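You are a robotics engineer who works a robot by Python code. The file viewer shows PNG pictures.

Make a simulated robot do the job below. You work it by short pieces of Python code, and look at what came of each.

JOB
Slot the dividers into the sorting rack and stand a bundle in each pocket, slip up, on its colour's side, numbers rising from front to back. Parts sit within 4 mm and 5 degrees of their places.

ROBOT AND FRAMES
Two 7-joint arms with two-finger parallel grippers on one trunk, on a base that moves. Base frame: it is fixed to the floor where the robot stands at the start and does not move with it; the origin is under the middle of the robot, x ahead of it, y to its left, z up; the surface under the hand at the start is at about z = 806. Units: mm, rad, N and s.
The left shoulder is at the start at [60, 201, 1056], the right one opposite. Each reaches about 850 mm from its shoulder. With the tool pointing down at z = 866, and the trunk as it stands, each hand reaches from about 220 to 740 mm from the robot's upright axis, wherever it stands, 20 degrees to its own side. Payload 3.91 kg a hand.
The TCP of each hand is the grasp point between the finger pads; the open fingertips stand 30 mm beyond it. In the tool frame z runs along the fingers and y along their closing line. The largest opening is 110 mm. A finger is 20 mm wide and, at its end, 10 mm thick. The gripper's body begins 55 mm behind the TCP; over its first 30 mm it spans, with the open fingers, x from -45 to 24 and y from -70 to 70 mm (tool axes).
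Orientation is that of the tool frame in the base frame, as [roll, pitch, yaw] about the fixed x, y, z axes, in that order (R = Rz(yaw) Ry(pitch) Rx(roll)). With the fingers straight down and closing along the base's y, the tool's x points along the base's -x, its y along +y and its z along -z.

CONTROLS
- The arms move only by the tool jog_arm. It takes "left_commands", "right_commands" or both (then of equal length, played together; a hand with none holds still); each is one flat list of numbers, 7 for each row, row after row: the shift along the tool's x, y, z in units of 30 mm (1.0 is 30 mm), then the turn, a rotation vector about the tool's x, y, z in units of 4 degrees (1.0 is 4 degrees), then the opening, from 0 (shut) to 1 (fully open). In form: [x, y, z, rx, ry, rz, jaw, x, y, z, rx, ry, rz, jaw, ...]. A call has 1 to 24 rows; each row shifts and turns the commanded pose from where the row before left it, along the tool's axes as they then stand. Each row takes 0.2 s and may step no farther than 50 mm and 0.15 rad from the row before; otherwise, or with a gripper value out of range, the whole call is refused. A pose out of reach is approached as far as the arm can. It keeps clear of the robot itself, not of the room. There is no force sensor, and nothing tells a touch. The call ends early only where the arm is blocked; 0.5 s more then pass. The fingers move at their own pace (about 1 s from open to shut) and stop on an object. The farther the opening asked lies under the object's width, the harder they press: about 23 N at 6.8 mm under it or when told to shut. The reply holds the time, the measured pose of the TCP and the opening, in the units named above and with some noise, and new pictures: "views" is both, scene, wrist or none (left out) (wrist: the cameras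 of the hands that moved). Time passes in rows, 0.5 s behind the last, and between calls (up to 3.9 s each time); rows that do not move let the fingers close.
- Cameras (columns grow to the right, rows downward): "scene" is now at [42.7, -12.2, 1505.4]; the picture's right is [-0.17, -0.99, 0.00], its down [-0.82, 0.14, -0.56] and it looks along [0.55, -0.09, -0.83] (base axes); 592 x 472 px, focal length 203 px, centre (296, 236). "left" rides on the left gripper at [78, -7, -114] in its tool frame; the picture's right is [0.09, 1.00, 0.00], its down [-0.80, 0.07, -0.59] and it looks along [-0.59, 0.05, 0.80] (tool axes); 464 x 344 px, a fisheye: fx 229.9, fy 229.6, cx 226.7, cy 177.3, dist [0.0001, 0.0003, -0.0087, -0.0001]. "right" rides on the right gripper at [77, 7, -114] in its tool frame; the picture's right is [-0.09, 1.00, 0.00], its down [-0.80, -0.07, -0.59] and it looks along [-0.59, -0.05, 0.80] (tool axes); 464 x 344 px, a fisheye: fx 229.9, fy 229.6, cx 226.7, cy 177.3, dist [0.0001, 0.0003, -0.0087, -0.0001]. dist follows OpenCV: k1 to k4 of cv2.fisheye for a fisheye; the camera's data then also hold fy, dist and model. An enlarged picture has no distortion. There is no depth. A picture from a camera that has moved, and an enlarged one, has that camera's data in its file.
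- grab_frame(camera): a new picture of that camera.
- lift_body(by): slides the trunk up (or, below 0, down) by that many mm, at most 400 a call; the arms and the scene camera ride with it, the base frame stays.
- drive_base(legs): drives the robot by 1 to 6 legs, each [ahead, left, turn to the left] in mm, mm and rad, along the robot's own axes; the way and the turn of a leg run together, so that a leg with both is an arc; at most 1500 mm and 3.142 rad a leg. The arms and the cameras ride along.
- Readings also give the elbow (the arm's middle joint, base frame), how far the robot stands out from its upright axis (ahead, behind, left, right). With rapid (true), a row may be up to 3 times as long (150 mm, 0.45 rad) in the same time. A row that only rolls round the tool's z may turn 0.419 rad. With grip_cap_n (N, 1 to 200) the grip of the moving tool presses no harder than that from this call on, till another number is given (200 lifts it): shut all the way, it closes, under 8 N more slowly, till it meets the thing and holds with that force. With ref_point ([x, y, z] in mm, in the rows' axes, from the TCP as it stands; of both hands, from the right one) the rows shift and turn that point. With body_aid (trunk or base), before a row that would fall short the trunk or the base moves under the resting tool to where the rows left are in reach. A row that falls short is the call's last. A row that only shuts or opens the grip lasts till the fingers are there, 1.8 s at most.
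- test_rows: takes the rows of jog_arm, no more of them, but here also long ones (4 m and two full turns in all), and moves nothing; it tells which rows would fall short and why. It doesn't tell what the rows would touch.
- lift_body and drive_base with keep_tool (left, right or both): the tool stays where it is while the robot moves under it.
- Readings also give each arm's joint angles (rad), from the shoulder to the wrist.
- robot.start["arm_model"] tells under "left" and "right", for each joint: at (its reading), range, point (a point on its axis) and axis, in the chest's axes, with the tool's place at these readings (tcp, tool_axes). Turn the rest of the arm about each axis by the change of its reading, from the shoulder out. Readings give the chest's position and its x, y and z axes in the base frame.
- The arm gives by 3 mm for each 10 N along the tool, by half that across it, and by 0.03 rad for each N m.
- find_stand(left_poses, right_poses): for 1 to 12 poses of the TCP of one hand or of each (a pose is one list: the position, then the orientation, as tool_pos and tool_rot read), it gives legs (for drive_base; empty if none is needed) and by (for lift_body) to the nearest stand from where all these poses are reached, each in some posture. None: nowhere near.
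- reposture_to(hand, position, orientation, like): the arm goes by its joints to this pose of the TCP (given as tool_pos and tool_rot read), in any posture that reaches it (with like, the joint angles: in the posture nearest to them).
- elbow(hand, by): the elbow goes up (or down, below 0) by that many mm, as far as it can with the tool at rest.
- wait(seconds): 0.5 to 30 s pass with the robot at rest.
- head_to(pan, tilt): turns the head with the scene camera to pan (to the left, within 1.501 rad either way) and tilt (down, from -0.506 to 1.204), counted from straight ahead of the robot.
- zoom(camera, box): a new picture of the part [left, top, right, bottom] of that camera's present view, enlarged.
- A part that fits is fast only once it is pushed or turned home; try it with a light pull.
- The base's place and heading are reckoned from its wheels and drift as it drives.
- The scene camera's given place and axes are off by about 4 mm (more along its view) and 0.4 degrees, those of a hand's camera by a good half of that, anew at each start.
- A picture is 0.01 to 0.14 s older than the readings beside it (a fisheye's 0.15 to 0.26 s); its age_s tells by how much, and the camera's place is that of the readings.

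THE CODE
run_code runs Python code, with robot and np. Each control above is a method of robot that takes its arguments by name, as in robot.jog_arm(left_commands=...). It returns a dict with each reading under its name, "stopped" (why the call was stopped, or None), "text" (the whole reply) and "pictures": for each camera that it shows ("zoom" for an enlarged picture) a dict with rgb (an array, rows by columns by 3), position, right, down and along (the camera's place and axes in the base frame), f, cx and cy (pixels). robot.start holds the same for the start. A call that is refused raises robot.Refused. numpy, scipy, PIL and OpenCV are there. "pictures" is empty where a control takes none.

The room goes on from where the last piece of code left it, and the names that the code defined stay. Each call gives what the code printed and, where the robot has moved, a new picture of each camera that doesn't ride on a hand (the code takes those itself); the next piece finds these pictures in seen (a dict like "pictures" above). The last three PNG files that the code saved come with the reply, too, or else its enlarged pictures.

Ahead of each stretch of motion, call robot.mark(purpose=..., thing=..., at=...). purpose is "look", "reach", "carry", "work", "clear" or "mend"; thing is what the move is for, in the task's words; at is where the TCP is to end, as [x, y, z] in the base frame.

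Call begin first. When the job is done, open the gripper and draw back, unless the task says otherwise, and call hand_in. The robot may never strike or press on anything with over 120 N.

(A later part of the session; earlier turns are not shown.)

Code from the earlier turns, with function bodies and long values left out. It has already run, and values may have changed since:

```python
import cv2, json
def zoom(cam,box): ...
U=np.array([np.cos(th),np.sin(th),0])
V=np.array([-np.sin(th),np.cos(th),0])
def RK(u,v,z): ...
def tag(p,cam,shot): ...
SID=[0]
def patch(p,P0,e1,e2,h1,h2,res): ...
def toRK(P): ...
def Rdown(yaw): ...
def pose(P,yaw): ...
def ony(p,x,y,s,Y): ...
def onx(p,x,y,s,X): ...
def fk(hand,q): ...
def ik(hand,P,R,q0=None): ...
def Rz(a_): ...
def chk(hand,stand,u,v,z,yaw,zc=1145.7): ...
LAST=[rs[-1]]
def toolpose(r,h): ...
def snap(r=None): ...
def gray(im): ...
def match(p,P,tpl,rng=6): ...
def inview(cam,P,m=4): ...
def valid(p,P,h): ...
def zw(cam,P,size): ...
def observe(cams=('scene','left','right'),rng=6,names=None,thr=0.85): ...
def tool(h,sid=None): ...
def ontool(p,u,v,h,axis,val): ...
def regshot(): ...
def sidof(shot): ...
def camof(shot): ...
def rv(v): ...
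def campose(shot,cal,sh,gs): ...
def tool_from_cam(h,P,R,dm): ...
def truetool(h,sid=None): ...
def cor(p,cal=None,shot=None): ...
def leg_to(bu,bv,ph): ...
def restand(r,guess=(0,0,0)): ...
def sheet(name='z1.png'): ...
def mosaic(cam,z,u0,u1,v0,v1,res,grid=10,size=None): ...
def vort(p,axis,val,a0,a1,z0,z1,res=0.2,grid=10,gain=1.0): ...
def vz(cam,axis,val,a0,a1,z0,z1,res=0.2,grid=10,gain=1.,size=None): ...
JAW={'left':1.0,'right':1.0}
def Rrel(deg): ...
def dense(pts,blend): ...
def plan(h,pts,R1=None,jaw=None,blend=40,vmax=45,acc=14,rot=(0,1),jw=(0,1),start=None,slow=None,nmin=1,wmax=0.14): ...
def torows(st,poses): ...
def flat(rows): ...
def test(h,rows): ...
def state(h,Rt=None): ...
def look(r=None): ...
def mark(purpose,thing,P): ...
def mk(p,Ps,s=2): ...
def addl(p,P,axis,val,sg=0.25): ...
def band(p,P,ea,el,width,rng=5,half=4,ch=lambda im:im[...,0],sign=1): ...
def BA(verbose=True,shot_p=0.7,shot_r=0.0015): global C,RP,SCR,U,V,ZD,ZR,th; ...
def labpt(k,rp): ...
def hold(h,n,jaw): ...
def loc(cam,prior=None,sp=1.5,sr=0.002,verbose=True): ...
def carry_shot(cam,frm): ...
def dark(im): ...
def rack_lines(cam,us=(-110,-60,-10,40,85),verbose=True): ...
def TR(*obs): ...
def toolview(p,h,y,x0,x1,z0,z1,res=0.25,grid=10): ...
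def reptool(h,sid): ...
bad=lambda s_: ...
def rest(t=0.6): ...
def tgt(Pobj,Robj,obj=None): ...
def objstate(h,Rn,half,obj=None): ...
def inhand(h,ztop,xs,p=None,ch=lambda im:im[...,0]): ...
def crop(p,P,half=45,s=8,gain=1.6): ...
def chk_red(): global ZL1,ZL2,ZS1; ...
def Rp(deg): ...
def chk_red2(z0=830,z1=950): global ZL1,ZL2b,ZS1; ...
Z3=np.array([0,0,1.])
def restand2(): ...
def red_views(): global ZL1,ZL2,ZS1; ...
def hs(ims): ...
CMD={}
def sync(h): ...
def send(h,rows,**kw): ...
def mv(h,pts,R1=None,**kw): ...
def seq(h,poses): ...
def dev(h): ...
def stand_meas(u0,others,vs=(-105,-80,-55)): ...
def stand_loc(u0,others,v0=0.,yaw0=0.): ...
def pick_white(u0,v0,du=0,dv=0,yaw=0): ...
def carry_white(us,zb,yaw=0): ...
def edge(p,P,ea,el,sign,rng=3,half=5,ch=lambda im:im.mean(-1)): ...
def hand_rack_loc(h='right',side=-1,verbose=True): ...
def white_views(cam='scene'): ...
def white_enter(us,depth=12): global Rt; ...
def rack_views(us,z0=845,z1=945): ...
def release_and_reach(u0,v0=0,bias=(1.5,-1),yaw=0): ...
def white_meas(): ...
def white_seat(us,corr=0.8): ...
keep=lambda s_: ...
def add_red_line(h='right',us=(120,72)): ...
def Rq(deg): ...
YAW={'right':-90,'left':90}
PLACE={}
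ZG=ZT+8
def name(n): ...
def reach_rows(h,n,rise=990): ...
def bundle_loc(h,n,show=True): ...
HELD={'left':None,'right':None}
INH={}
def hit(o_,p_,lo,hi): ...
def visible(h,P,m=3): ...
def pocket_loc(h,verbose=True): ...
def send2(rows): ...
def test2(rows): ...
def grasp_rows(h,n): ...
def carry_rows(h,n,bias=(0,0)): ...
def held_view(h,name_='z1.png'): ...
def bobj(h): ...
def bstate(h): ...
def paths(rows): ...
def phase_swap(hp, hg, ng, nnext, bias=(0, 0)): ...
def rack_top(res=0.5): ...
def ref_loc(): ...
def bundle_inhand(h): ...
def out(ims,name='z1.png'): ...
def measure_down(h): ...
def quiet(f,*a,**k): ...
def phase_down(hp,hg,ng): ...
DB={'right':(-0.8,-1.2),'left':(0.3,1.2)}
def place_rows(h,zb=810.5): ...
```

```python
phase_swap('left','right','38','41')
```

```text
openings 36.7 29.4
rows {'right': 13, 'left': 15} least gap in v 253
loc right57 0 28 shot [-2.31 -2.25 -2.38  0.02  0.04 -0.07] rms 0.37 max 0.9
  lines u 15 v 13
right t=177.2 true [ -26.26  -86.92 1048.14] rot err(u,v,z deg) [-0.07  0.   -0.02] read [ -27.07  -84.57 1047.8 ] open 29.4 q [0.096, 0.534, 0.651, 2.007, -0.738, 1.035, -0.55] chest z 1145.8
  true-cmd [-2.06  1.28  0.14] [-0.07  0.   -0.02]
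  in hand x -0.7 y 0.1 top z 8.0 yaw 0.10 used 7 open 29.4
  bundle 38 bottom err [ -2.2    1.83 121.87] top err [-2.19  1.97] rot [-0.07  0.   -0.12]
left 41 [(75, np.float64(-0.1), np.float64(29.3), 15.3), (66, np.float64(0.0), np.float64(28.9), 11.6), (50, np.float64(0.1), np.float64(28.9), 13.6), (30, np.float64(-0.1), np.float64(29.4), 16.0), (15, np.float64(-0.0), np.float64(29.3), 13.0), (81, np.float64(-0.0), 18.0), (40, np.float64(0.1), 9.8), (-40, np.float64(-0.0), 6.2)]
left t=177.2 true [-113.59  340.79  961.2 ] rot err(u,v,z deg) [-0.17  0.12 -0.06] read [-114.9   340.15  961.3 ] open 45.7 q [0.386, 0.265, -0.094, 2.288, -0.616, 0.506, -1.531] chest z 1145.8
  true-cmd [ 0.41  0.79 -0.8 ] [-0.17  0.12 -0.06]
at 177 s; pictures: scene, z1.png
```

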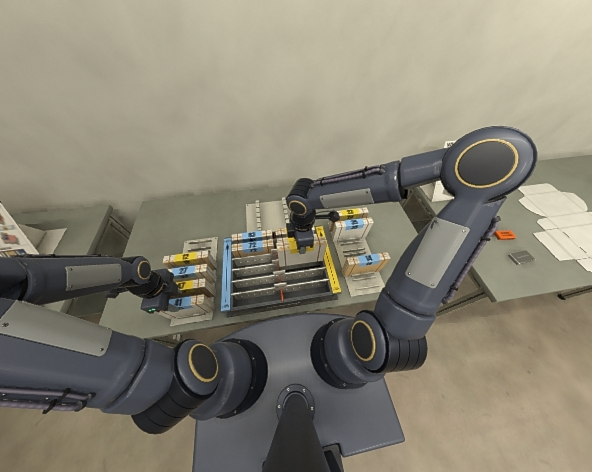

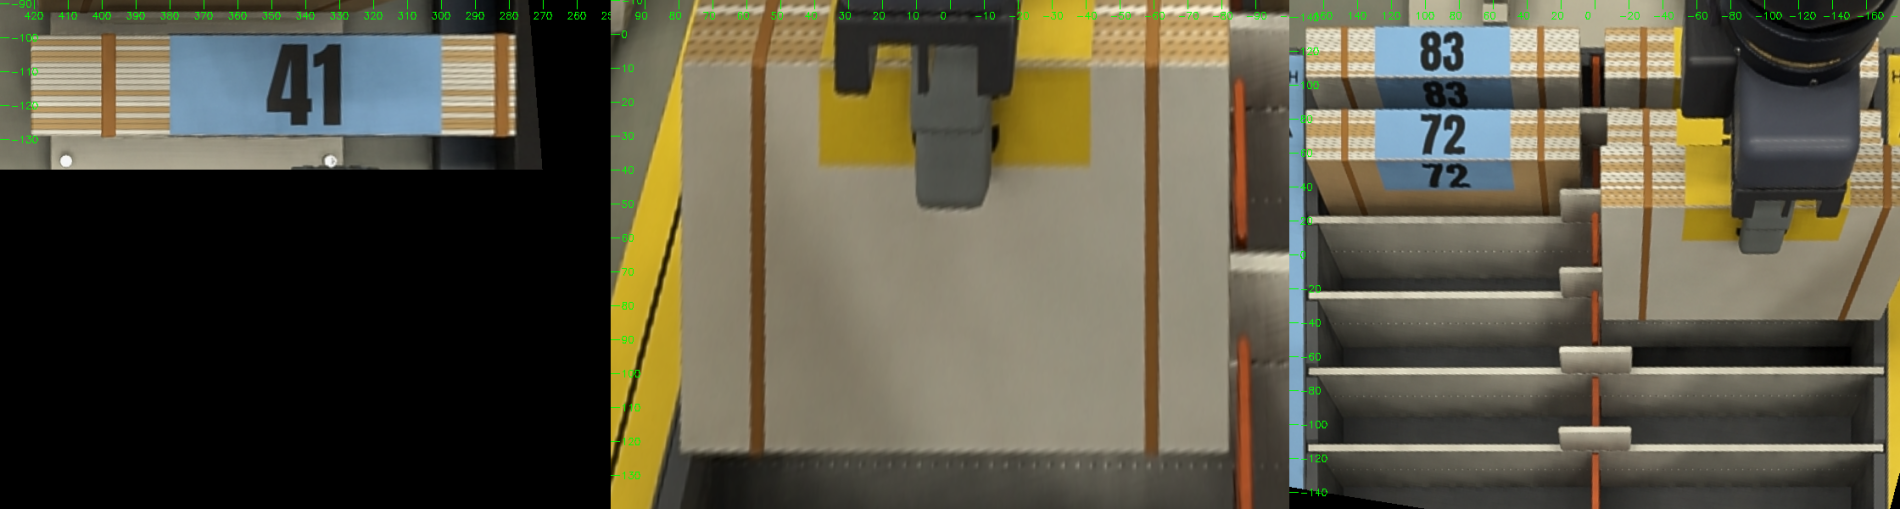

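```python
e=phase_down('right','left','41')
```

```text
loc right58 0 24 shot [-1.62 -1.65 -0.73  0.   -0.    0.02] rms 0.26 max 0.4
  lines u 13 v 11
  true-cmd [ 2.65 -0.4  -0.09] [-0.13  0.13 -0.08]
  in hand x -0.7 y -0.1 top z 7.9 yaw 0.46 used 5 open 29.4
  bundle 38 bottom err [ 1.79 -1.91  6.16] top err [ 2.04 -1.64] rot [-0.13  0.13 -0.44]
loc right59 0 24 shot [-2.7  -0.81 -0.59 -0.    0.03 -0.  ] rms 0.36 max 0.6
  lines u 13 v 11
right t=181.2 true [-25.01 -88.68 925.83] rot err(u,v,z deg) [-0.12 -0.19 -0.02] read [-27.11 -85.77 926.6 ] open 29.4 q [0.051, 0.812, 0.428, 2.068, -1.08, 0.749, -0.318] chest z 1145.6
  true-cmd [ 1.3  -0.11  1.72] [-0.12 -0.19 -0.12]
  in hand x -0.7 y 0.0 top z 7.9 yaw 0.18 used 7 open 29.4
  bundle 38 bottom err [-0.42 -0.06 -0.41] top err [-0.81  0.17] rot [-0.12 -0.19 -0.21]
at 181 s; pictures: scene, z1.png
```

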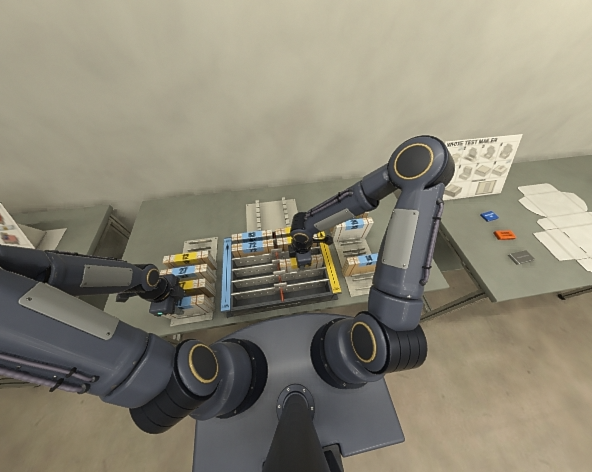

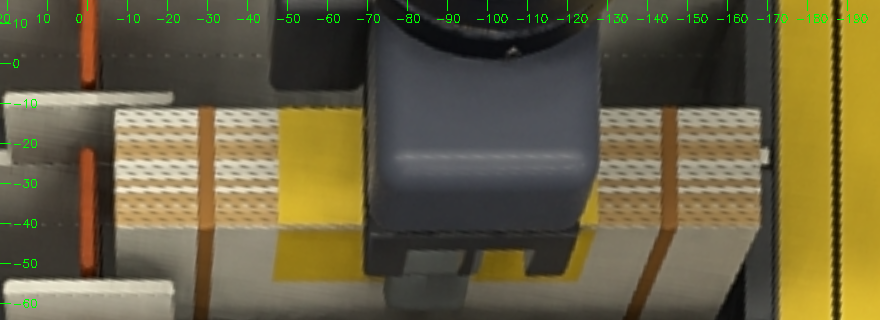

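```python
phase_swap('right','left','41','35')
```

```text
openings 29.8 36.7
rows {'left': 13, 'right': 11} least gap in v 428
loc left60 0 24 shot [-0.28  0.38 -0.13 -0.    0.   -0.01] rms 0.20 max 0.4
  lines u 11 v 13
left t=186.6 true [  24.21   88.9  1047.07] rot err(u,v,z deg) [-0.08  0.03 -0.08] read [  23.89   86.77 1047.2 ] open 29.8 q [-0.195, 0.572, 0.25, 1.822, -0.555, 0.986, -0.806] chest z 1145.5
  true-cmd [ 0.51  0.7  -0.93] [-0.08  0.03 -0.08]
  in hand x 0.2 y 0.0 top z 7.1 yaw 0.00 used 2 open 29.8
  bundle 41 bottom err [  0.47   0.72 121.63] top err [0.53 0.88] rot [-0.08  0.03 -0.08]
right 35 [(75, np.float64(-0.7), np.float64(27.5), 10.8), (66, np.float64(0.1), np.float64(29.0), 12.6), (50, np.float64(0.0), np.float64(29.3), 10.6), (30, np.float64(-0.0), np.float64(29.5), 16.7), (15, np.float64(-0.1), np.float64(29.5), 11.4), (81, np.float64(-0.0), 20.0), (40, np.float64(0.0), 9.4), (-40, np.float64(-0.0), 5.2)]
right t=186.6 true [ 121.72 -339.5   960.19] rot err(u,v,z deg) [ 0.05 -0.   -0.05] read [ 118.18 -338.69  961.2 ] open 45.6 q [0.59, 0.771, 0.496, 1.491, -0.82, 1.03, -1.321] chest z 1145.5
  true-cmd [ 3.72  0.5  -1.81] [ 0.05 -0.   -0.05]
at 187 s; pictures: scene, z1.png
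```

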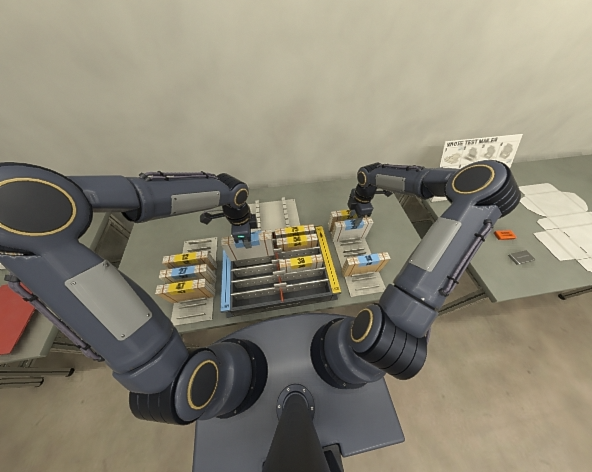

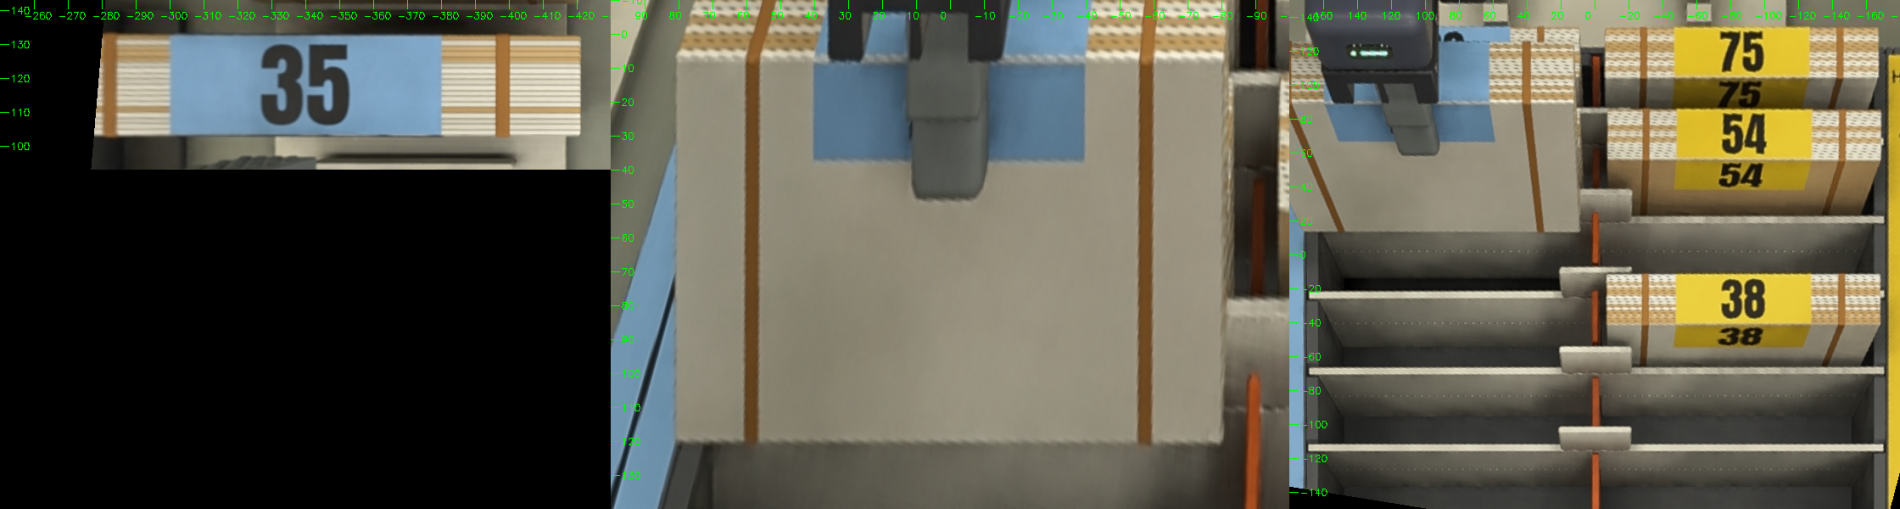

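```python
DB['left']=(0.2,0.6)
e=phase_down('left','right','35')
```

```text
loc left61 0 21 shot [-0.17 -1.26 -0.35 -0.01 -0.01 -0.01] rms 0.24 max 0.4
  lines u 10 v 11
  true-cmd [ 0.42 -0.25 -0.18] [-0.06 -0.04 -0.08]
  in hand x 0.2 y 0.0 top z 7.0 yaw -0.05 used 7 open 29.8
  bundle 41 bottom err [0.68 0.25 6.15] top err [0.61 0.38] rot [-0.07 -0.04 -0.03]
loc left62 0 21 shot [ 0.27  0.02 -0.05 -0.02  0.01 -0.03] rms 0.31 max 0.5
  lines u 10 v 11
left t=190.6 true [ 22.86  88.77 924.78] rot err(u,v,z deg) [-0.14 -0.03 -0.12] read [ 20.86  87.52 924.8 ] open 29.8 q [-0.192, 0.833, 0.117, 1.881, -0.724, 0.663, -0.682] chest z 1145.6
  true-cmd [-0.48  0.36  1.5 ] [-0.14 -0.03 -0.12]
  in hand x 0.2 y 0.0 top z 7.0 yaw -0.11 used 6 open 29.8
  bundle 41 bottom err [-0.74  0.49 -0.55] top err [-0.79  0.78] rot [-0.14 -0.03 -0.  ]
at 191 s; pictures: scene, z1.png
```

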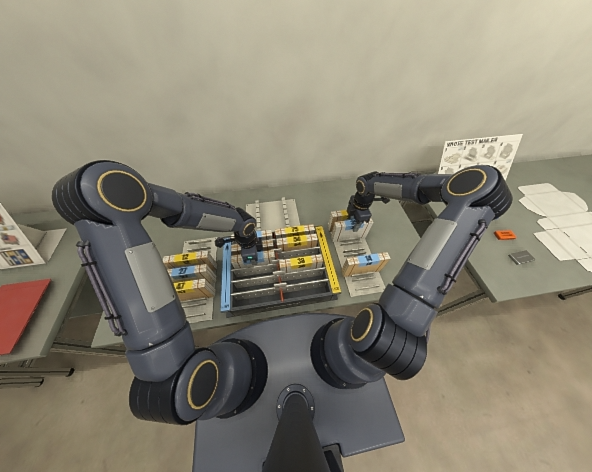

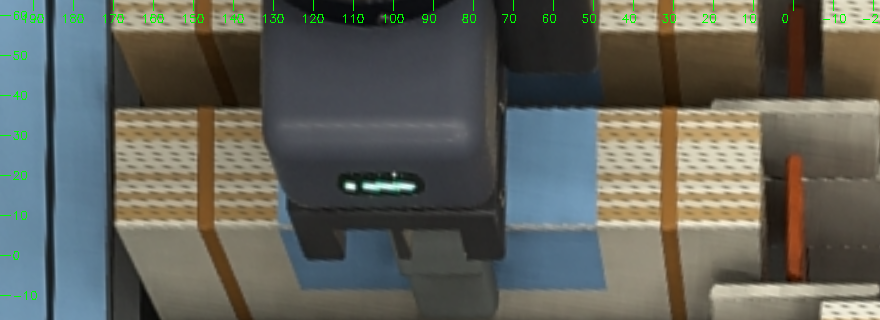

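```python
phase_swap('left','right','35','47')
```

```text
openings 36.8 29.4
rows {'right': 17, 'left': 11} least gap in v 252
loc right63 0 25 shot [-1.55 -1.06 -0.71  0.02  0.02 -0.03] rms 0.24 max 0.5
  lines u 19 v 6
right t=196.7 true [ -25.93   86.13 1052.04] rot err(u,v,z deg) [-0.34  0.08  0.05] read [ -26.94   89.33 1051.  ] open 29.4 q [-0.339, 0.874, 0.632, 1.656, -0.773, 1.175, -0.241] chest z 1144.9
  true-cmd [-1.73 -2.07  4.04] [-0.34  0.08  0.05]
  in hand x -1.9 y 0.2 top z 8.6 yaw 0.26 used 5 open 29.4
  bundle 35 bottom err [ -2.07  -0.86 125.16] top err [-1.9  -0.18] rot [-0.34  0.08 -0.21]
left 47 [(75, np.float64(-0.1), np.float64(29.3), 18.4), (66, np.float64(-0.6), np.float64(27.5), 13.4), (50, np.float64(0.1), np.float64(28.9), 15.8), (30, np.float64(0.0), np.float64(29.2), 17.9), (15, np.float64(-0.1), np.float64(29.3), 19.3), (81, np.float64(-0.0), 18.4), (40, np.float64(0.0), 10.6), (-40, np.float64(-0.0), 7.1)]
left t=196.7 true [-56.35 338.24 960.04] rot err(u,v,z deg) [-0.16 -0.01 -0.17] read [-56.63 335.65 960.6 ] open 45.4 q [0.433, 0.377, 0.063, 2.122, -0.639, 0.604, -1.438] chest z 1144.9
  true-cmd [-0.35 -1.76 -1.96] [-0.16 -0.01 -0.17]
at 197 s; pictures: scene, z1.png
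```

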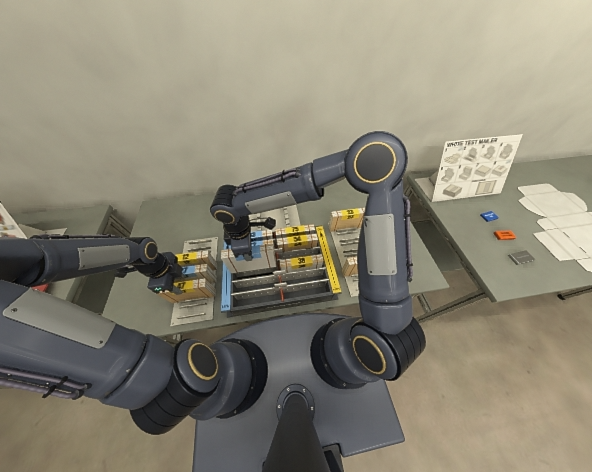

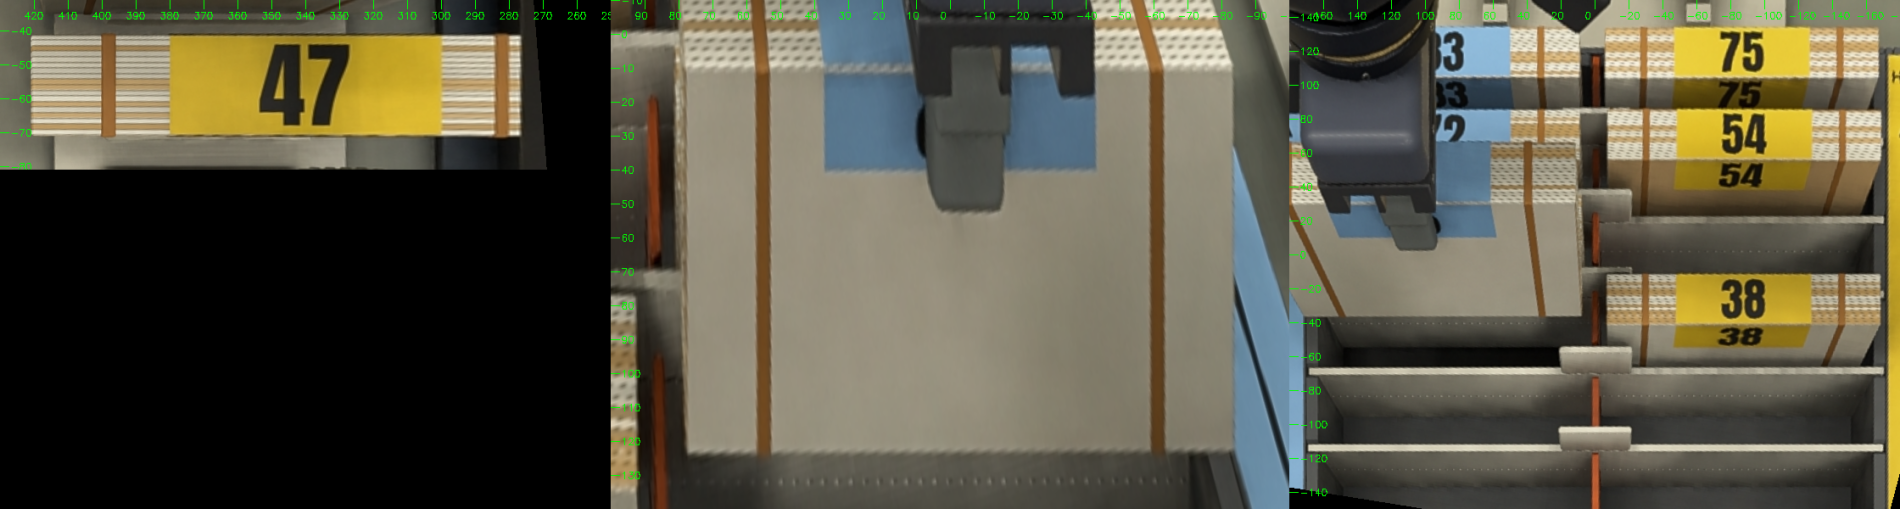

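```python
e=phase_down('right','left','47')
```

```text
loc right64 0 15 shot [-2.43 -0.69 -1.52 -0.    0.01 -0.  ] rms 0.27 max 0.5
  lines u 11 v 4
  true-cmd [-1.37  1.43 -2.29] [ 0.17  0.1  -0.24]
  in hand x -1.9 y 0.2 top z 8.6 yaw -0.08 used 8 open 29.4
  bundle 35 bottom err [-2.44  0.59  3.91] top err [-2.25  0.26] rot [0.17 0.1  0.1 ]
loc right65 0 15 shot [-2.02 -0.8  -2.02  0.01  0.01  0.01] rms 0.27 max 0.5
  lines u 11 v 4
right t=200.7 true [-23.69  86.17 926.35] rot err(u,v,z deg) [-0.11  0.11  0.02] read [-24.16  88.1  925.4 ] open 29.4 q [-0.339, 1.096, 0.475, 1.71, -0.963, 0.906, -0.133] chest z 1144.4
  true-cmd [-0.81  1.58 -0.61] [-0.11  0.11 -0.24]
  in hand x -1.9 y 0.3 top z 8.4 yaw -0.10 used 6 open 29.4
  bundle 35 bottom err [ 0.01 -0.34 -0.35] top err [ 0.23 -0.12] rot [-0.11  0.11  0.13]
at 201 s; pictures: scene, z1.png
```

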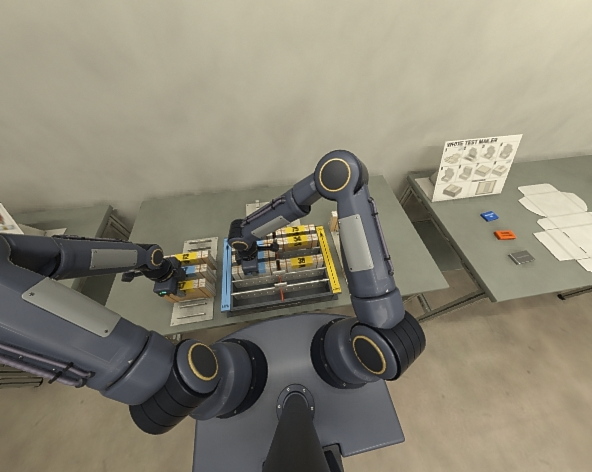

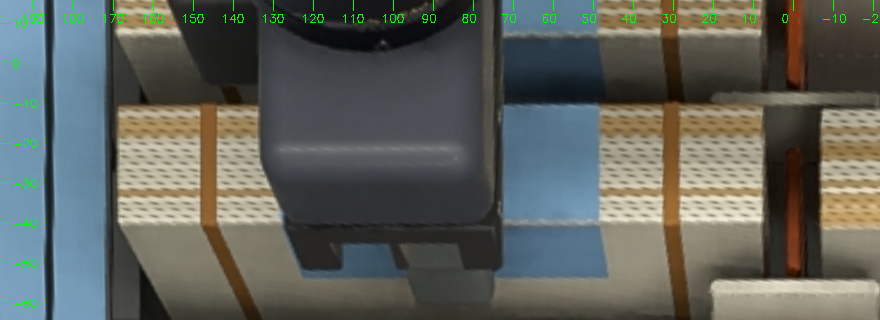

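```python
phase_swap('right','left','47','23')
```

```text
openings 29.4 36.4
rows {'left': 16, 'right': 15} least gap in v 252
loc left66 0 16 shot [ 0.22 -0.1   0.13 -0.    0.01 -0.01] rms 0.16 max 0.4
  lines u 8 v 8
left t=206.8 true [  25.11  -86.68 1050.09] rot err(u,v,z deg) [0.27 0.08 0.41] read [  24.55  -88.22 1050.2 ] open 29.4 q [-0.487, 0.895, 0.354, 1.475, -0.592, 1.143, -0.487] chest z 1146.0
  true-cmd [1.41 1.52 2.09] [0.27 0.08 0.41]
  in hand x -1.5 y 1.5 top z 9.9 yaw -2.92 used 4 open 29.4
  bundle 47 bottom err [  2.77   0.62 121.85] top err [2.93 0.08] rot [0.28 0.07 3.34]
right 23 [(75, np.float64(0.1), np.float64(29.0), 14.7), (66, np.float64(-0.7), np.float64(27.5), 9.1), (50, np.float64(0.0), np.float64(29.2), 9.9), (30, np.float64(-0.0), np.float64(29.4), 16.9), (15, np.float64(-0.1), np.float64(29.5), 12.4), (81, np.float64(0.0), 20.0), (40, np.float64(-0.0), 11.1), (-40, np.float64(0.0), 6.2)]
right t=206.8 true [ 179.39 -339.15  956.91] rot err(u,v,z deg) [0.09 0.01 0.15] read [ 174.36 -338.53  956.5 ] open 45.6 q [0.52, 0.916, 0.511, 1.227, -0.834, 1.141, -1.374] chest z 1146.0
  true-cmd [ 3.39  0.85 -5.09] [0.09 0.01 0.15]
at 207 s; pictures: scene, z1.png
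```

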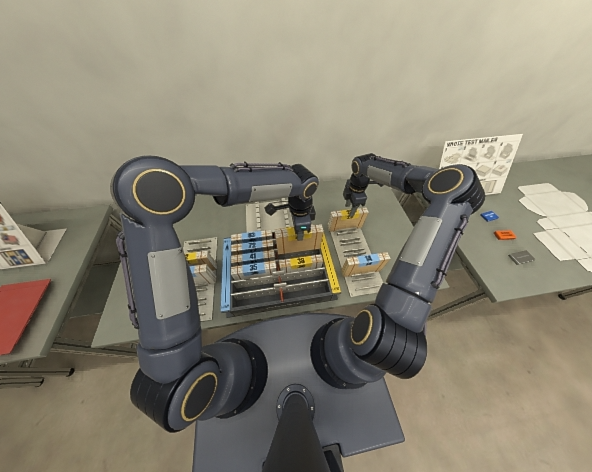

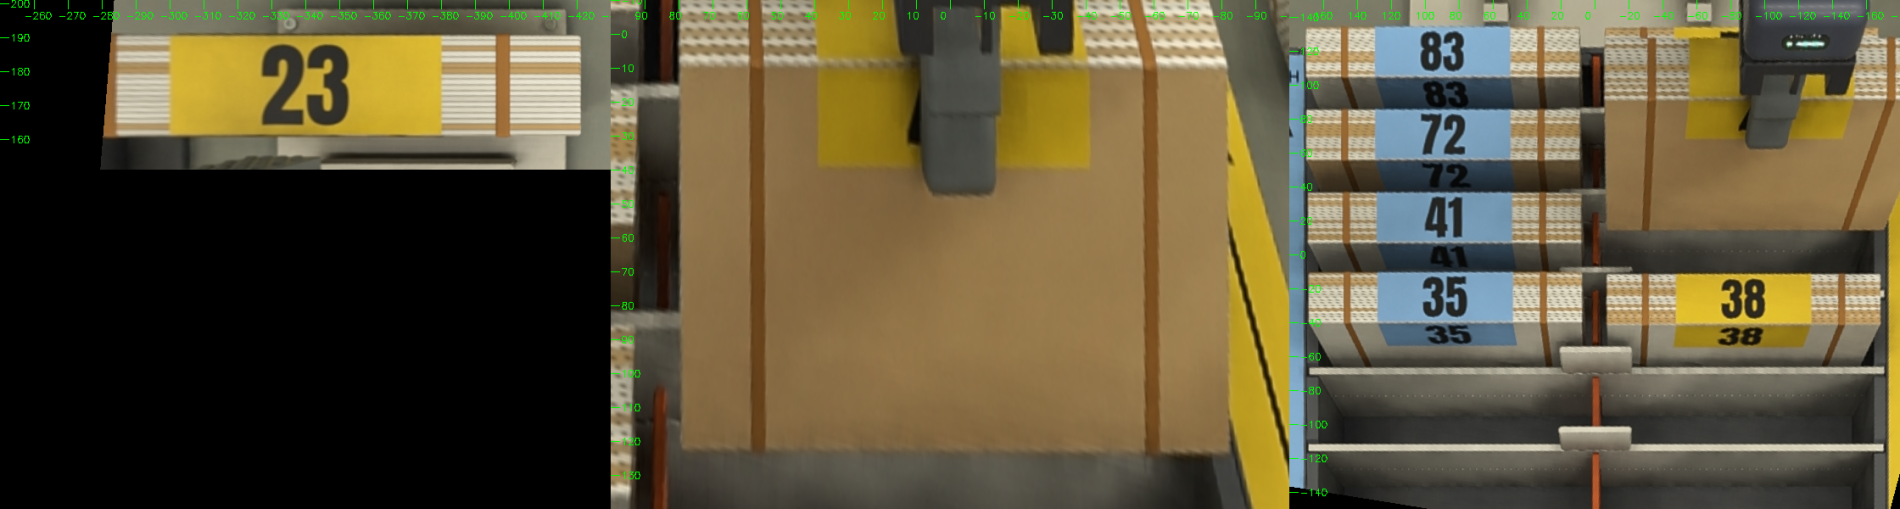

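```python
def inhand_view(h):
    T,R=truetool(h); pw=tag(zoom(h,[140,0,320,200]),h,SID[0]); im,aa,bb=patch(pw,T+R@[35,0,INH[h][2]],R[:,0],R[:,1],55,25,0.12)
    im=np.ascontiguousarray(im.astype(np.uint8))
    for y in (-15,15): cv2.line(im,(0,int((y+25)/0.12)),(im.shape[1],int((y+25)/0.12)),(0,255,0),1)
    return im
out([inhand_view('left')])
_bi=bundle_inhand
def bundle_inhand(h):
    x0,y0,zt,k_=quiet(_bi,h)
    flag='' if abs(np.degrees(k_))<0.6 and abs(y0)<0.6 else 'YAW READING OFF %.1f %.1f'%(y0,np.degrees(k_))
    print('  in hand x %.1f top z %.1f open %.1f'%(x0,zt,LAST[0][h+'_opening']),flag); return x0,0.1,zt,0.
INH['left']=bundle_inhand('left'); bstate('left')
```

```text
in hand x -1.5 top z 9.9 open 29.4 YAW READING OFF 1.5 -2.9
  bundle 47 bottom err [  1.34   0.61 121.86] top err [1.5  0.07] rot [0.27 0.08 0.41]
at 207 s; pictures: z1.png
```

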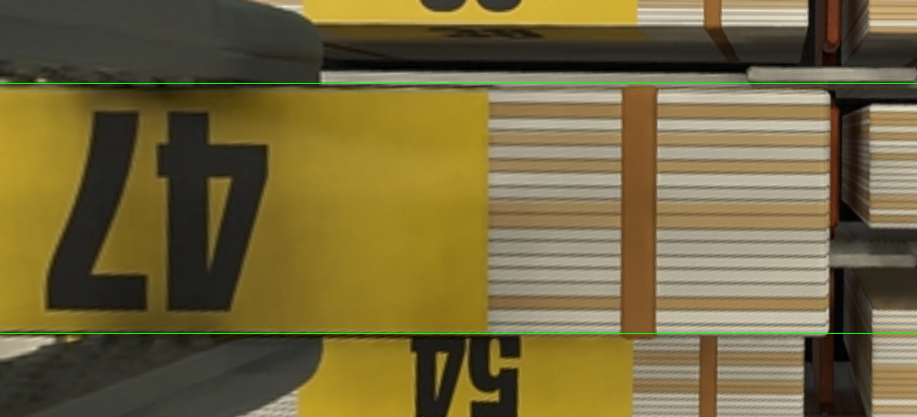

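```python
e=phase_down('left','right','23'); print(e)
```

```text
loc left67 0 8 shot [-0.31  0.08 -0.18 -0.    0.01 -0.01] rms 0.17 max 0.3
  lines u 5 v 3
  true-cmd [-0.95 -1.53 -2.92] [ 0.12 -0.43 -0.09]
  in hand x -1.5 top z 9.8 open 29.4 
  bundle 47 bottom err [ 0.18 -0.63  3.37] top err [-0.68 -0.88] rot [ 0.12 -0.43 -0.09]
loc left68 0 8 shot [ 0.94 -0.52  0.39 -0.01  0.01 -0.  ] rms 0.29 max 0.5
  lines u 5 v 3
left t=211.0 true [ 23.41 -87.19 927.35] rot err(u,v,z deg) [ 0.24 -0.36 -0.11] read [ 21.06 -88.83 926.2 ] open 29.4 q [-0.459, 1.105, 0.276, 1.541, -0.73, 0.873, -0.398] chest z 1145.5
  true-cmd [-0.24 -1.6  -1.51] [ 0.24 -0.36 -0.11]
  in hand x -1.5 top z 9.9 open 29.4 
  bundle 47 bottom err [ 0.59  0.03 -0.86] top err [-0.13 -0.45] rot [ 0.24 -0.36 -0.11]
[ 0.59  0.03 -0.86]
at 211 s; pictures: scene, z1.png
```

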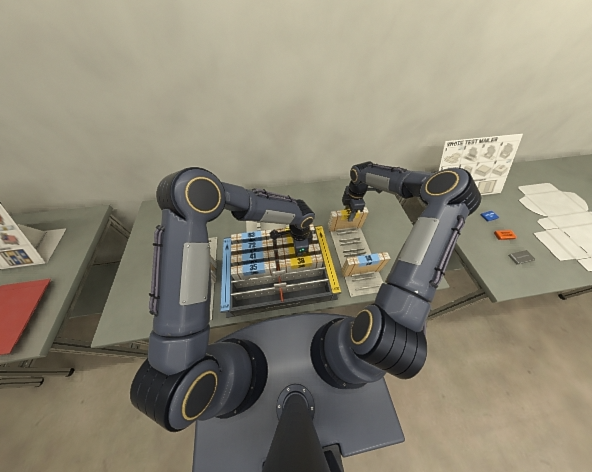

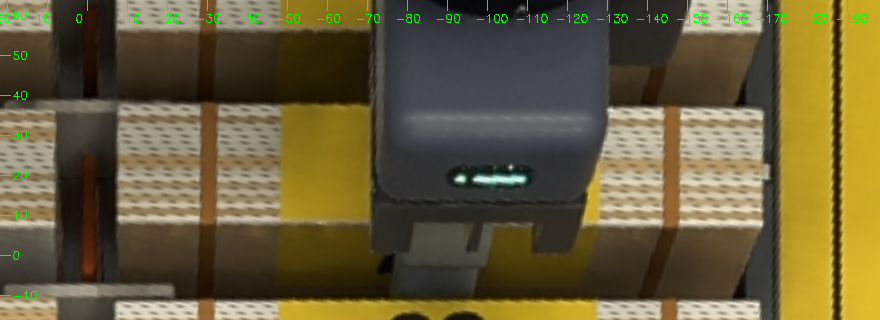

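```python
phase_swap('left','right','23','27')
```

```text
openings 36.7 29.6
rows {'right': 15, 'left': 14} least gap in v 254
loc right69 0 10 shot [-2.29 -2.35 -1.18  0.01  0.01 -0.02] rms 0.16 max 0.3
  lines u 2 v 8
right t=216.9 true [ -76.05  -88.34 1047.2 ] rot err(u,v,z deg) [ 0.15 -0.02 -0.34] read [ -77.46  -86.09 1047.6 ] open 29.6 q [0.115, 0.443, 0.714, 2.166, -0.714, 0.977, -0.464] chest z 1145.5
  true-cmd [-3.8  -0.14 -0.8 ] [ 0.15 -0.02 -0.34]
  in hand x 1.3 top z 7.9 open 29.6 
  bundle 23 bottom err [ -3.86  -1.11 121.03] top err [-3.9 -1.4] rot [ 0.15 -0.02 -0.34]
left 27 [(75, np.float64(0.8), np.float64(27.5), 17.4), (66, np.float64(0.8), np.float64(27.4), 16.1), (50, np.float64(0.8), np.float64(27.5), 16.1), (30, np.float64(0.0), np.float64(29.2), 16.6), (15, np.float64(-0.0), np.float64(29.3), 11.8), (81, np.float64(-0.0), 18.1), (40, np.float64(0.1), 10.5), (-40, np.float64(-0.0), 6.6)]
left t=216.9 true [  4.36 336.84 960.67] rot err(u,v,z deg) [-0.15 -0.36 -0.19] read [  3.54 336.46 961.1 ] open 46.3 q [0.475, 0.501, 0.201, 1.925, -0.67, 0.726, -1.384] chest z 1145.5
  true-cmd [ 2.36 -3.16 -1.33] [-0.15 -0.36 -0.19]
at 217 s; pictures: scene, z1.png
```

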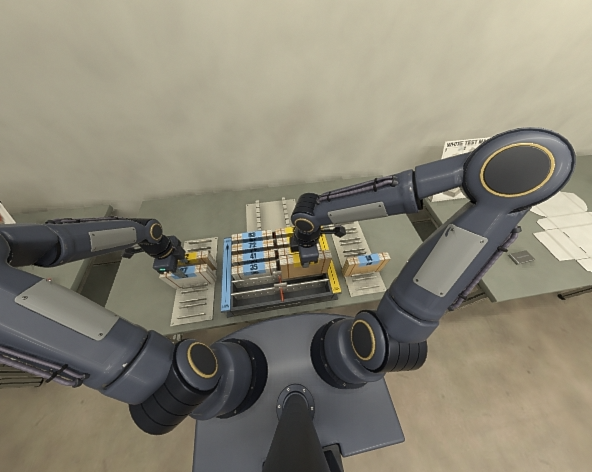

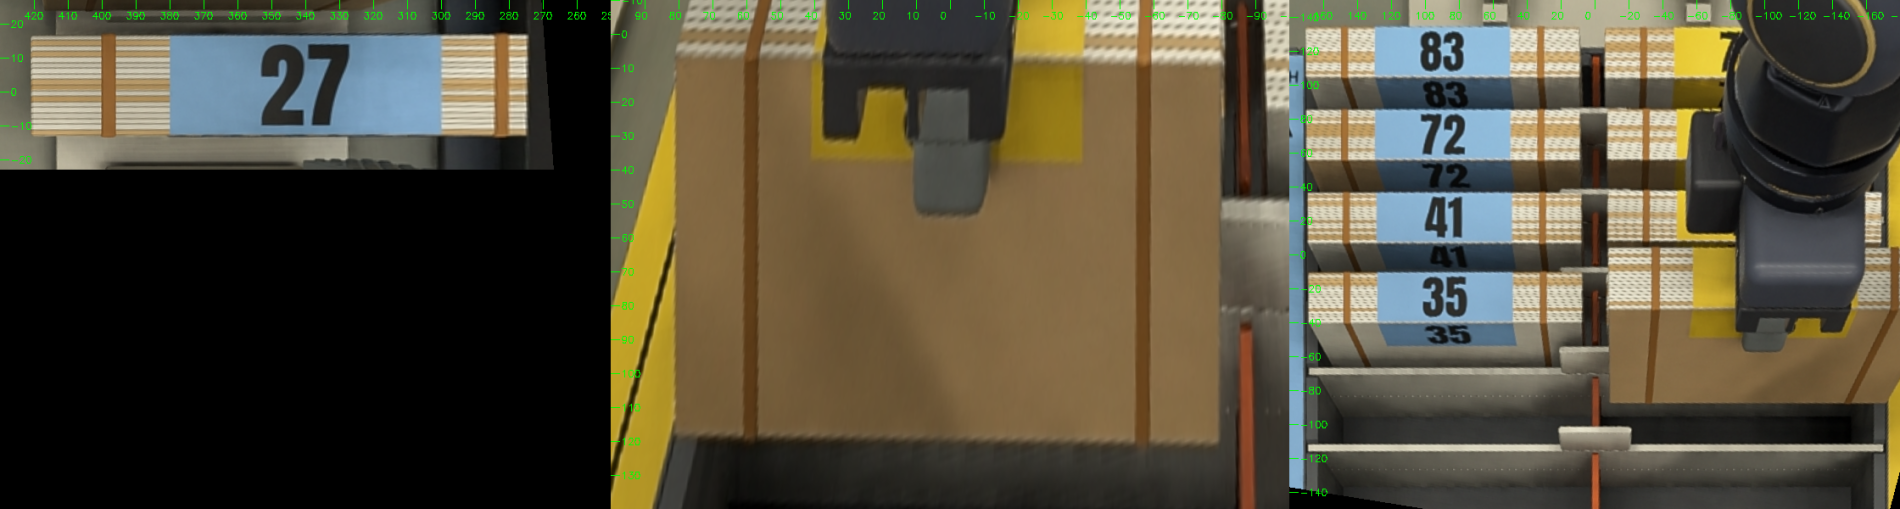

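```python
print(DB); e=phase_down('right','left','27'); print(e)
```

```text
{'right': (-0.8, -1.2), 'left': (0.2, 0.6)}
loc right70 0 10 shot [-0.12 -1.37 -0.57  0.    0.02 -0.02] rms 0.14 max 0.3
  lines u 0 v 10
  true-cmd [-1.84  1.51  1.09] [0.05 0.08 0.17]
  in hand x 1.3 top z 7.7 open 29.6 
  bundle 23 bottom err [-2.81  0.36  7.42] top err [-2.65  0.27] rot [0.05 0.08 0.17]
loc right71 0 12 shot [-2.17 -1.54 -0.3   0.   -0.04  0.03] rms 0.22 max 0.5
  lines u 2 v 10
right t=221.0 true [-71.19 -87.71 925.56] rot err(u,v,z deg) [0.21 0.1  0.22] read [-71.6  -85.85 925.4 ] open 29.6 q [0.024, 0.78, 0.431, 2.215, -1.162, 0.691, -0.154] chest z 1145.7
  true-cmd [-0.48  0.69  2.81] [0.21 0.1  0.22]
  in hand x 1.3 top z 7.8 open 29.6 
  bundle 23 bottom err [ 0.76 -0.39 -0.49] top err [ 0.96 -0.82] rot [0.21 0.1  0.22]
[ 0.76 -0.39 -0.49]
at 221 s; pictures: scene, z1.png
```

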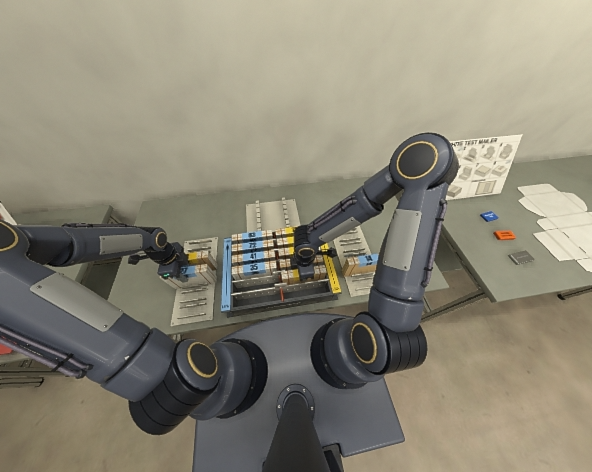

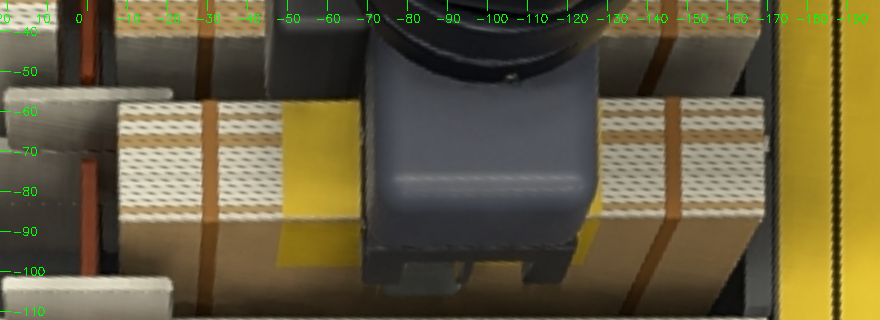

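```python
phase_swap('right','left','27','14')
```

```text
openings 29.8 36.7
rows {'left': 13, 'right': 11} least gap in v 428
loc left72 0 12 shot [ 0.9  -1.72  0.06  0.   -0.02  0.03] rms 0.19 max 0.4
  lines u 4 v 8
left t=226.5 true [ -72.73   90.69 1046.85] rot err(u,v,z deg) [0.08 0.08 0.12] read [ -72.84   88.4  1047.6 ] open 29.8 q [-0.108, 0.414, 0.457, 2.138, -0.613, 0.925, -0.588] chest z 1146.0
  true-cmd [-0.48  2.49 -1.15] [0.08 0.08 0.12]
  in hand x -1.6 top z 8.0 open 29.8 
  bundle 27 bottom err [ -0.54   1.02 120.55] top err [-0.39  0.86] rot [0.08 0.08 0.12]
right 14 [(75, np.float64(0.8), np.float64(27.4), 12.4), (66, np.float64(0.8), np.float64(27.4), 13.2), (50, np.float64(0.9), np.float64(27.6), 11.4), (30, np.float64(-0.0), np.float64(29.4), 15.0), (15, np.float64(0.0), np.float64(29.3), 16.5), (81, np.float64(-0.0), 17.9), (40, np.float64(0.0), 10.3), (-40, np.float64(-0.0), 6.0)]
right t=226.5 true [ -54.71 -339.31  962.71] rot err(u,v,z deg) [0.08 0.06 0.14] read [ -56.86 -337.12  963.1 ] open 45.5 q [0.824, 0.389, 0.48, 2.133, -0.831, 0.702, -1.286] chest z 1146.0
  true-cmd [1.29 0.69 0.71] [0.08 0.06 0.14]
at 226 s; pictures: scene, z1.png
```

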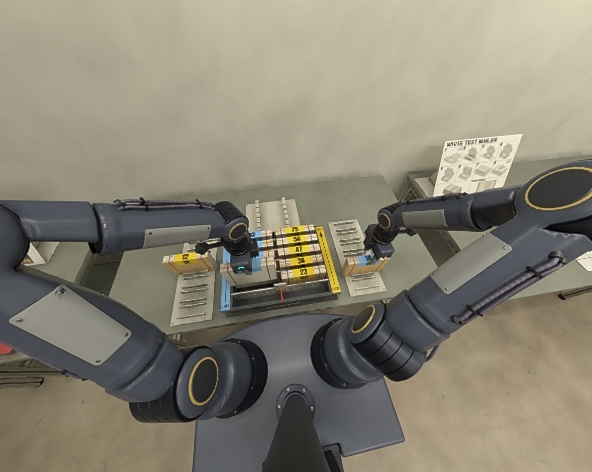

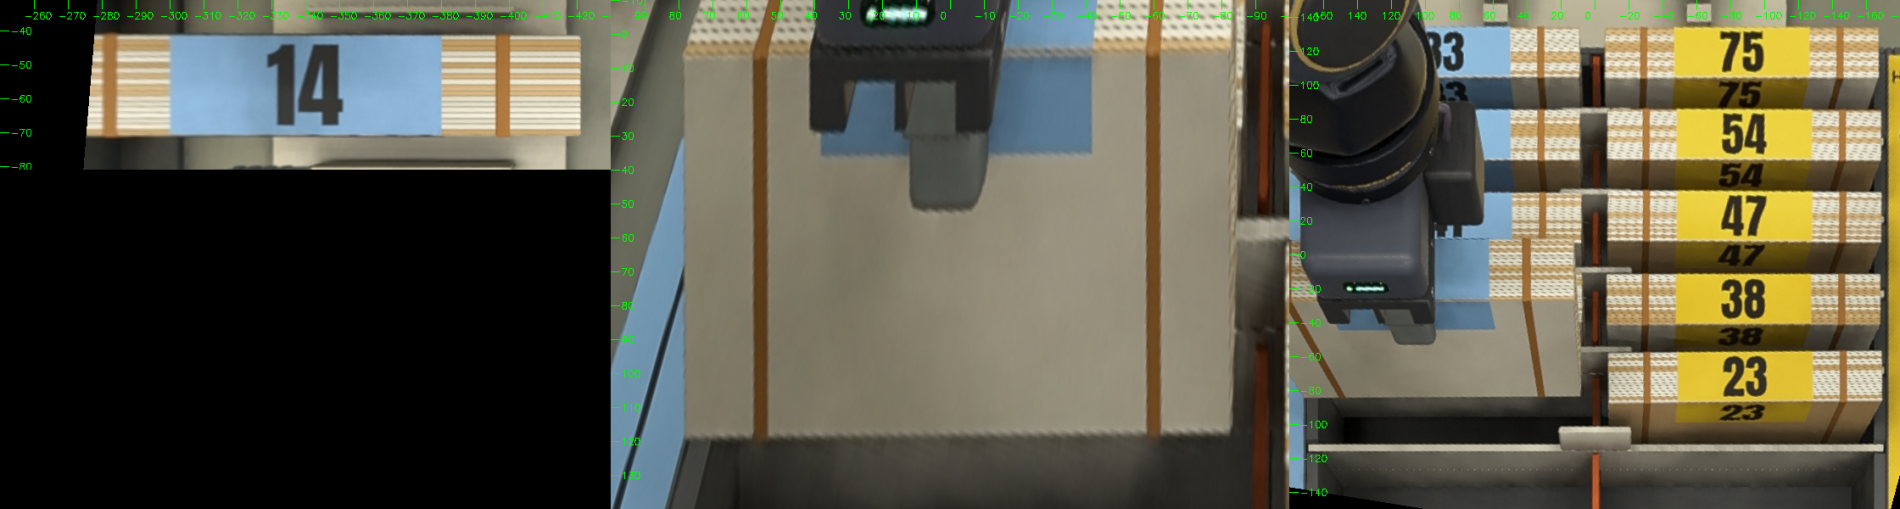

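```python
e=phase_down('left','right','14'); print(e)
```

```text
loc left73 0 14 shot [-0.82 -1.13  1.45 -0.   -0.04  0.03] rms 0.19 max 0.5
  lines u 4 v 10
  true-cmd [-0.04 -0.51 -0.38] [0.05 0.09 0.1 ]
  in hand x -1.6 top z 7.9 open 29.8 
  bundle 27 bottom err [-0.03  0.23  5.96] top err [0.15 0.14] rot [0.05 0.09 0.1 ]
loc left74 0 14 shot [-0.2  -1.02 -0.32  0.   -0.01  0.01] rms 0.13 max 0.2
  lines u 4 v 10
left t=230.4 true [-71.92  89.97 924.9 ] rot err(u,v,z deg) [0.05 0.12 0.1 ] read [-72.53  87.56 925.6 ] open 29.8 q [-0.171, 0.749, 0.229, 2.201, -1.011, 0.583, -0.276] chest z 1145.9
  true-cmd [ 0.21 -0.28  0.56] [0.05 0.12 0.1 ]
  in hand x -1.6 top z 7.8 open 29.8 
  bundle 27 bottom err [ 0.19  0.3  -1.22] top err [0.42 0.2 ] rot [0.05 0.12 0.1 ]
[ 0.19  0.3  -1.22]
at 230 s; pictures: scene, z1.png
```

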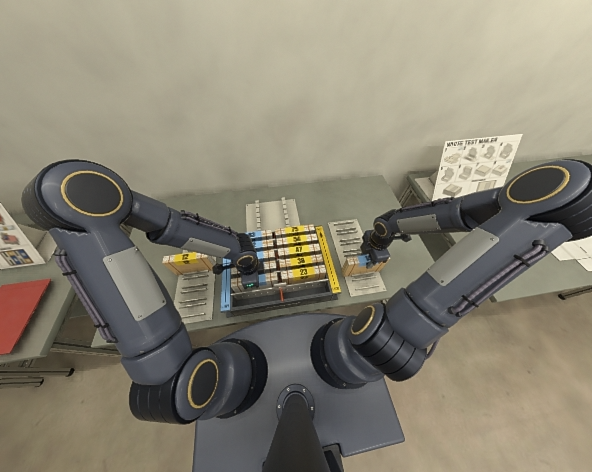

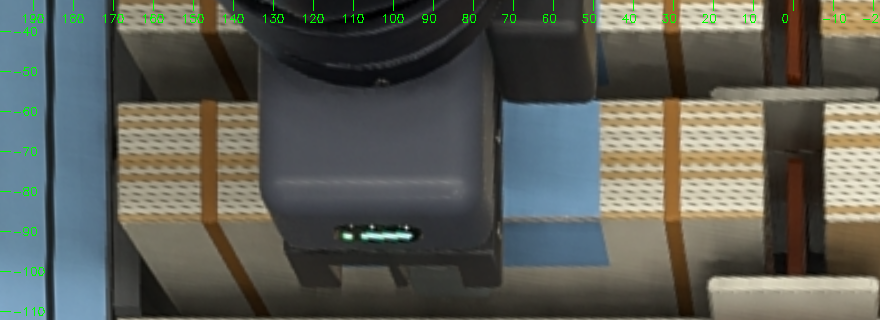

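```python
h='right'
g=toRK(CMD[h][0]); u,v=PLACE['14']
rows=seq(h,[(RK(g[0],g[1],1068),Rrel(YAW[h]),0),(RK((g[0]+u)/2,(g[1]+v)/2,1068),Rrel(YAW[h]),0),(RK(u,v,1068),Rrel(YAW[h]),0),(RK(u,v,990),Rrel(YAW[h]),0),(RK(u,v,924),Rrel(YAW[h]),0)])
t=robot.test_rows(right_commands=flat(rows)); print(t['text'])
h='left'
g=toRK(CMD[h][0]); u,v=PLACE['12']
rows=seq(h,[(RK(g[0],g[1],990),Rrel(YAW[h]),0),(RK(60,340,990),Rrel(YAW[h]),0),(RK(60,340,926),Rrel(YAW[h]),0),(RK(60,340,1068),Rrel(YAW[h]),0),(RK(u,v,1068),Rrel(YAW[h]),0),(RK(u,v,990),Rrel(YAW[h]),0),(RK(u,v,924),Rrel(YAW[h]),0)])
t=robot.test_rows(left_commands=flat(rows)); print(t['text'])
print(LAST[0]['text'])
```

```text
right hand would fall short: row 3, 4, 5 (row 3: the arm would meet the other arm; short by 86.0 mm and 0.0 rad; the last pose is in reach with the trunk moved by -350.0 mm; with body_aid the robot looks for a place from which the rows are in reach)
every row is in reach
time: 230.4
left_tool_pos: [370.6, -9.8, 925.6]
left_tool_rot: [-3.138, -0.004, 1.685]
left_opening: 29.8
left_joint angles: [-0.171, 0.749, 0.229, 2.201, -1.011, 0.583, -0.276]
left_elbow: [303.5, 148.6, 1391.6]
right_tool_pos: [433.7, -431.2, 929.4]
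right_tool_rot: [3.14, 0.004, -1.452]
right_opening: 45.5
right_joint angles: [0.787, 0.487, 0.401, 2.136, -0.956, 0.623, -1.187]
right_elbow: [274.5, -518.7, 1388.2]
trunk travel left (down, up): [-590.0, 0.0]
robot x, y, heading: [51.8, -135.8, 0.125]
stands out: [399.0, 287.0, 322.0, 484.0]
chest position: [53.7, -135.2, 1145.9]
chest axes: [[0.992, 0.1261, -0.0017], [-0.1261, 0.992, 0.0007], [0.0018, -0.0005, 1.0]]
head pan, tilt: [-0.169, 0.981]
at 230 s; pictures: scene
```

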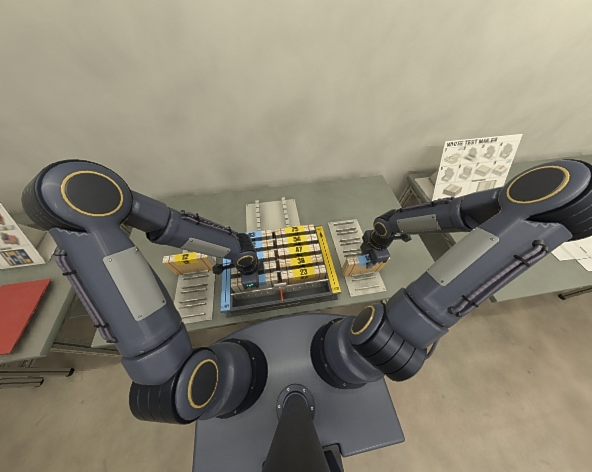

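```python
h='right'
g=toRK(CMD[h][0]); u,v=PLACE['14']
rr=seq(h,[(RK(g[0],g[1],1068),Rrel(YAW[h]),0),(RK((g[0]+u)/2,(g[1]+v)/2,1068),Rrel(YAW[h]),0),(RK(u,v,1068),Rrel(YAW[h]),0),(RK(u,v,990),Rrel(YAW[h]),0),(RK(u,v,924),Rrel(YAW[h]),0)])
h='left'
g=toRK(CMD[h][0])
rl=seq(h,[(RK(g[0],g[1],990),Rrel(YAW[h]),0),(RK(60,340,990),Rrel(YAW[h]),0),(RK(60,340,962),Rrel(YAW[h]),0),(RK(60,340,940),Rrel(YAW[h]),0),(RK(60,340,926),Rrel(YAW[h]),0)])
t=robot.test_rows(left_commands=flat(rl),right_commands=flat(rr)); print(t['text'])
rows={'right':carry_rows('right','14'),'left':reach_rows('left','12')}
p=paths(rows); print(np.c_[p['left'],p['right']].round(0))
print(test2(rows))
```

```text
every row is in reach
[[ -72.   90.  937.  -56. -340.  938.]
 [ -72.   90.  955.  -56. -340.  954.]
 [ -68.   99.  978.  -56. -340.  981.]
 [ -50.  131.  990.  -56. -340. 1019.]
 [ -30.  170.  990.  -59. -321. 1057.]
 [ -10.  208.  990.  -65. -279. 1068.]
 [  11.  247.  990.  -72. -235. 1068.]
 [  31.  286.  990.  -79. -190. 1068.]
 [  49.  319.  986.  -85. -146. 1068.]
 [  59.  338.  974.  -92. -102. 1068.]
 [  60.  340.  962.  -99.  -58. 1068.]
 [  60.  340.  962. -105.  -14. 1068.]
 [  60.  340.  962. -112.   30. 1068.]
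 [  60.  340.  962. -117.   63. 1065.]
 [  60.  340.  962. -120.   84. 1057.]
 [  60.  340.  962. -121.   88. 1048.]]
16
at 230 s; pictures: scene
```

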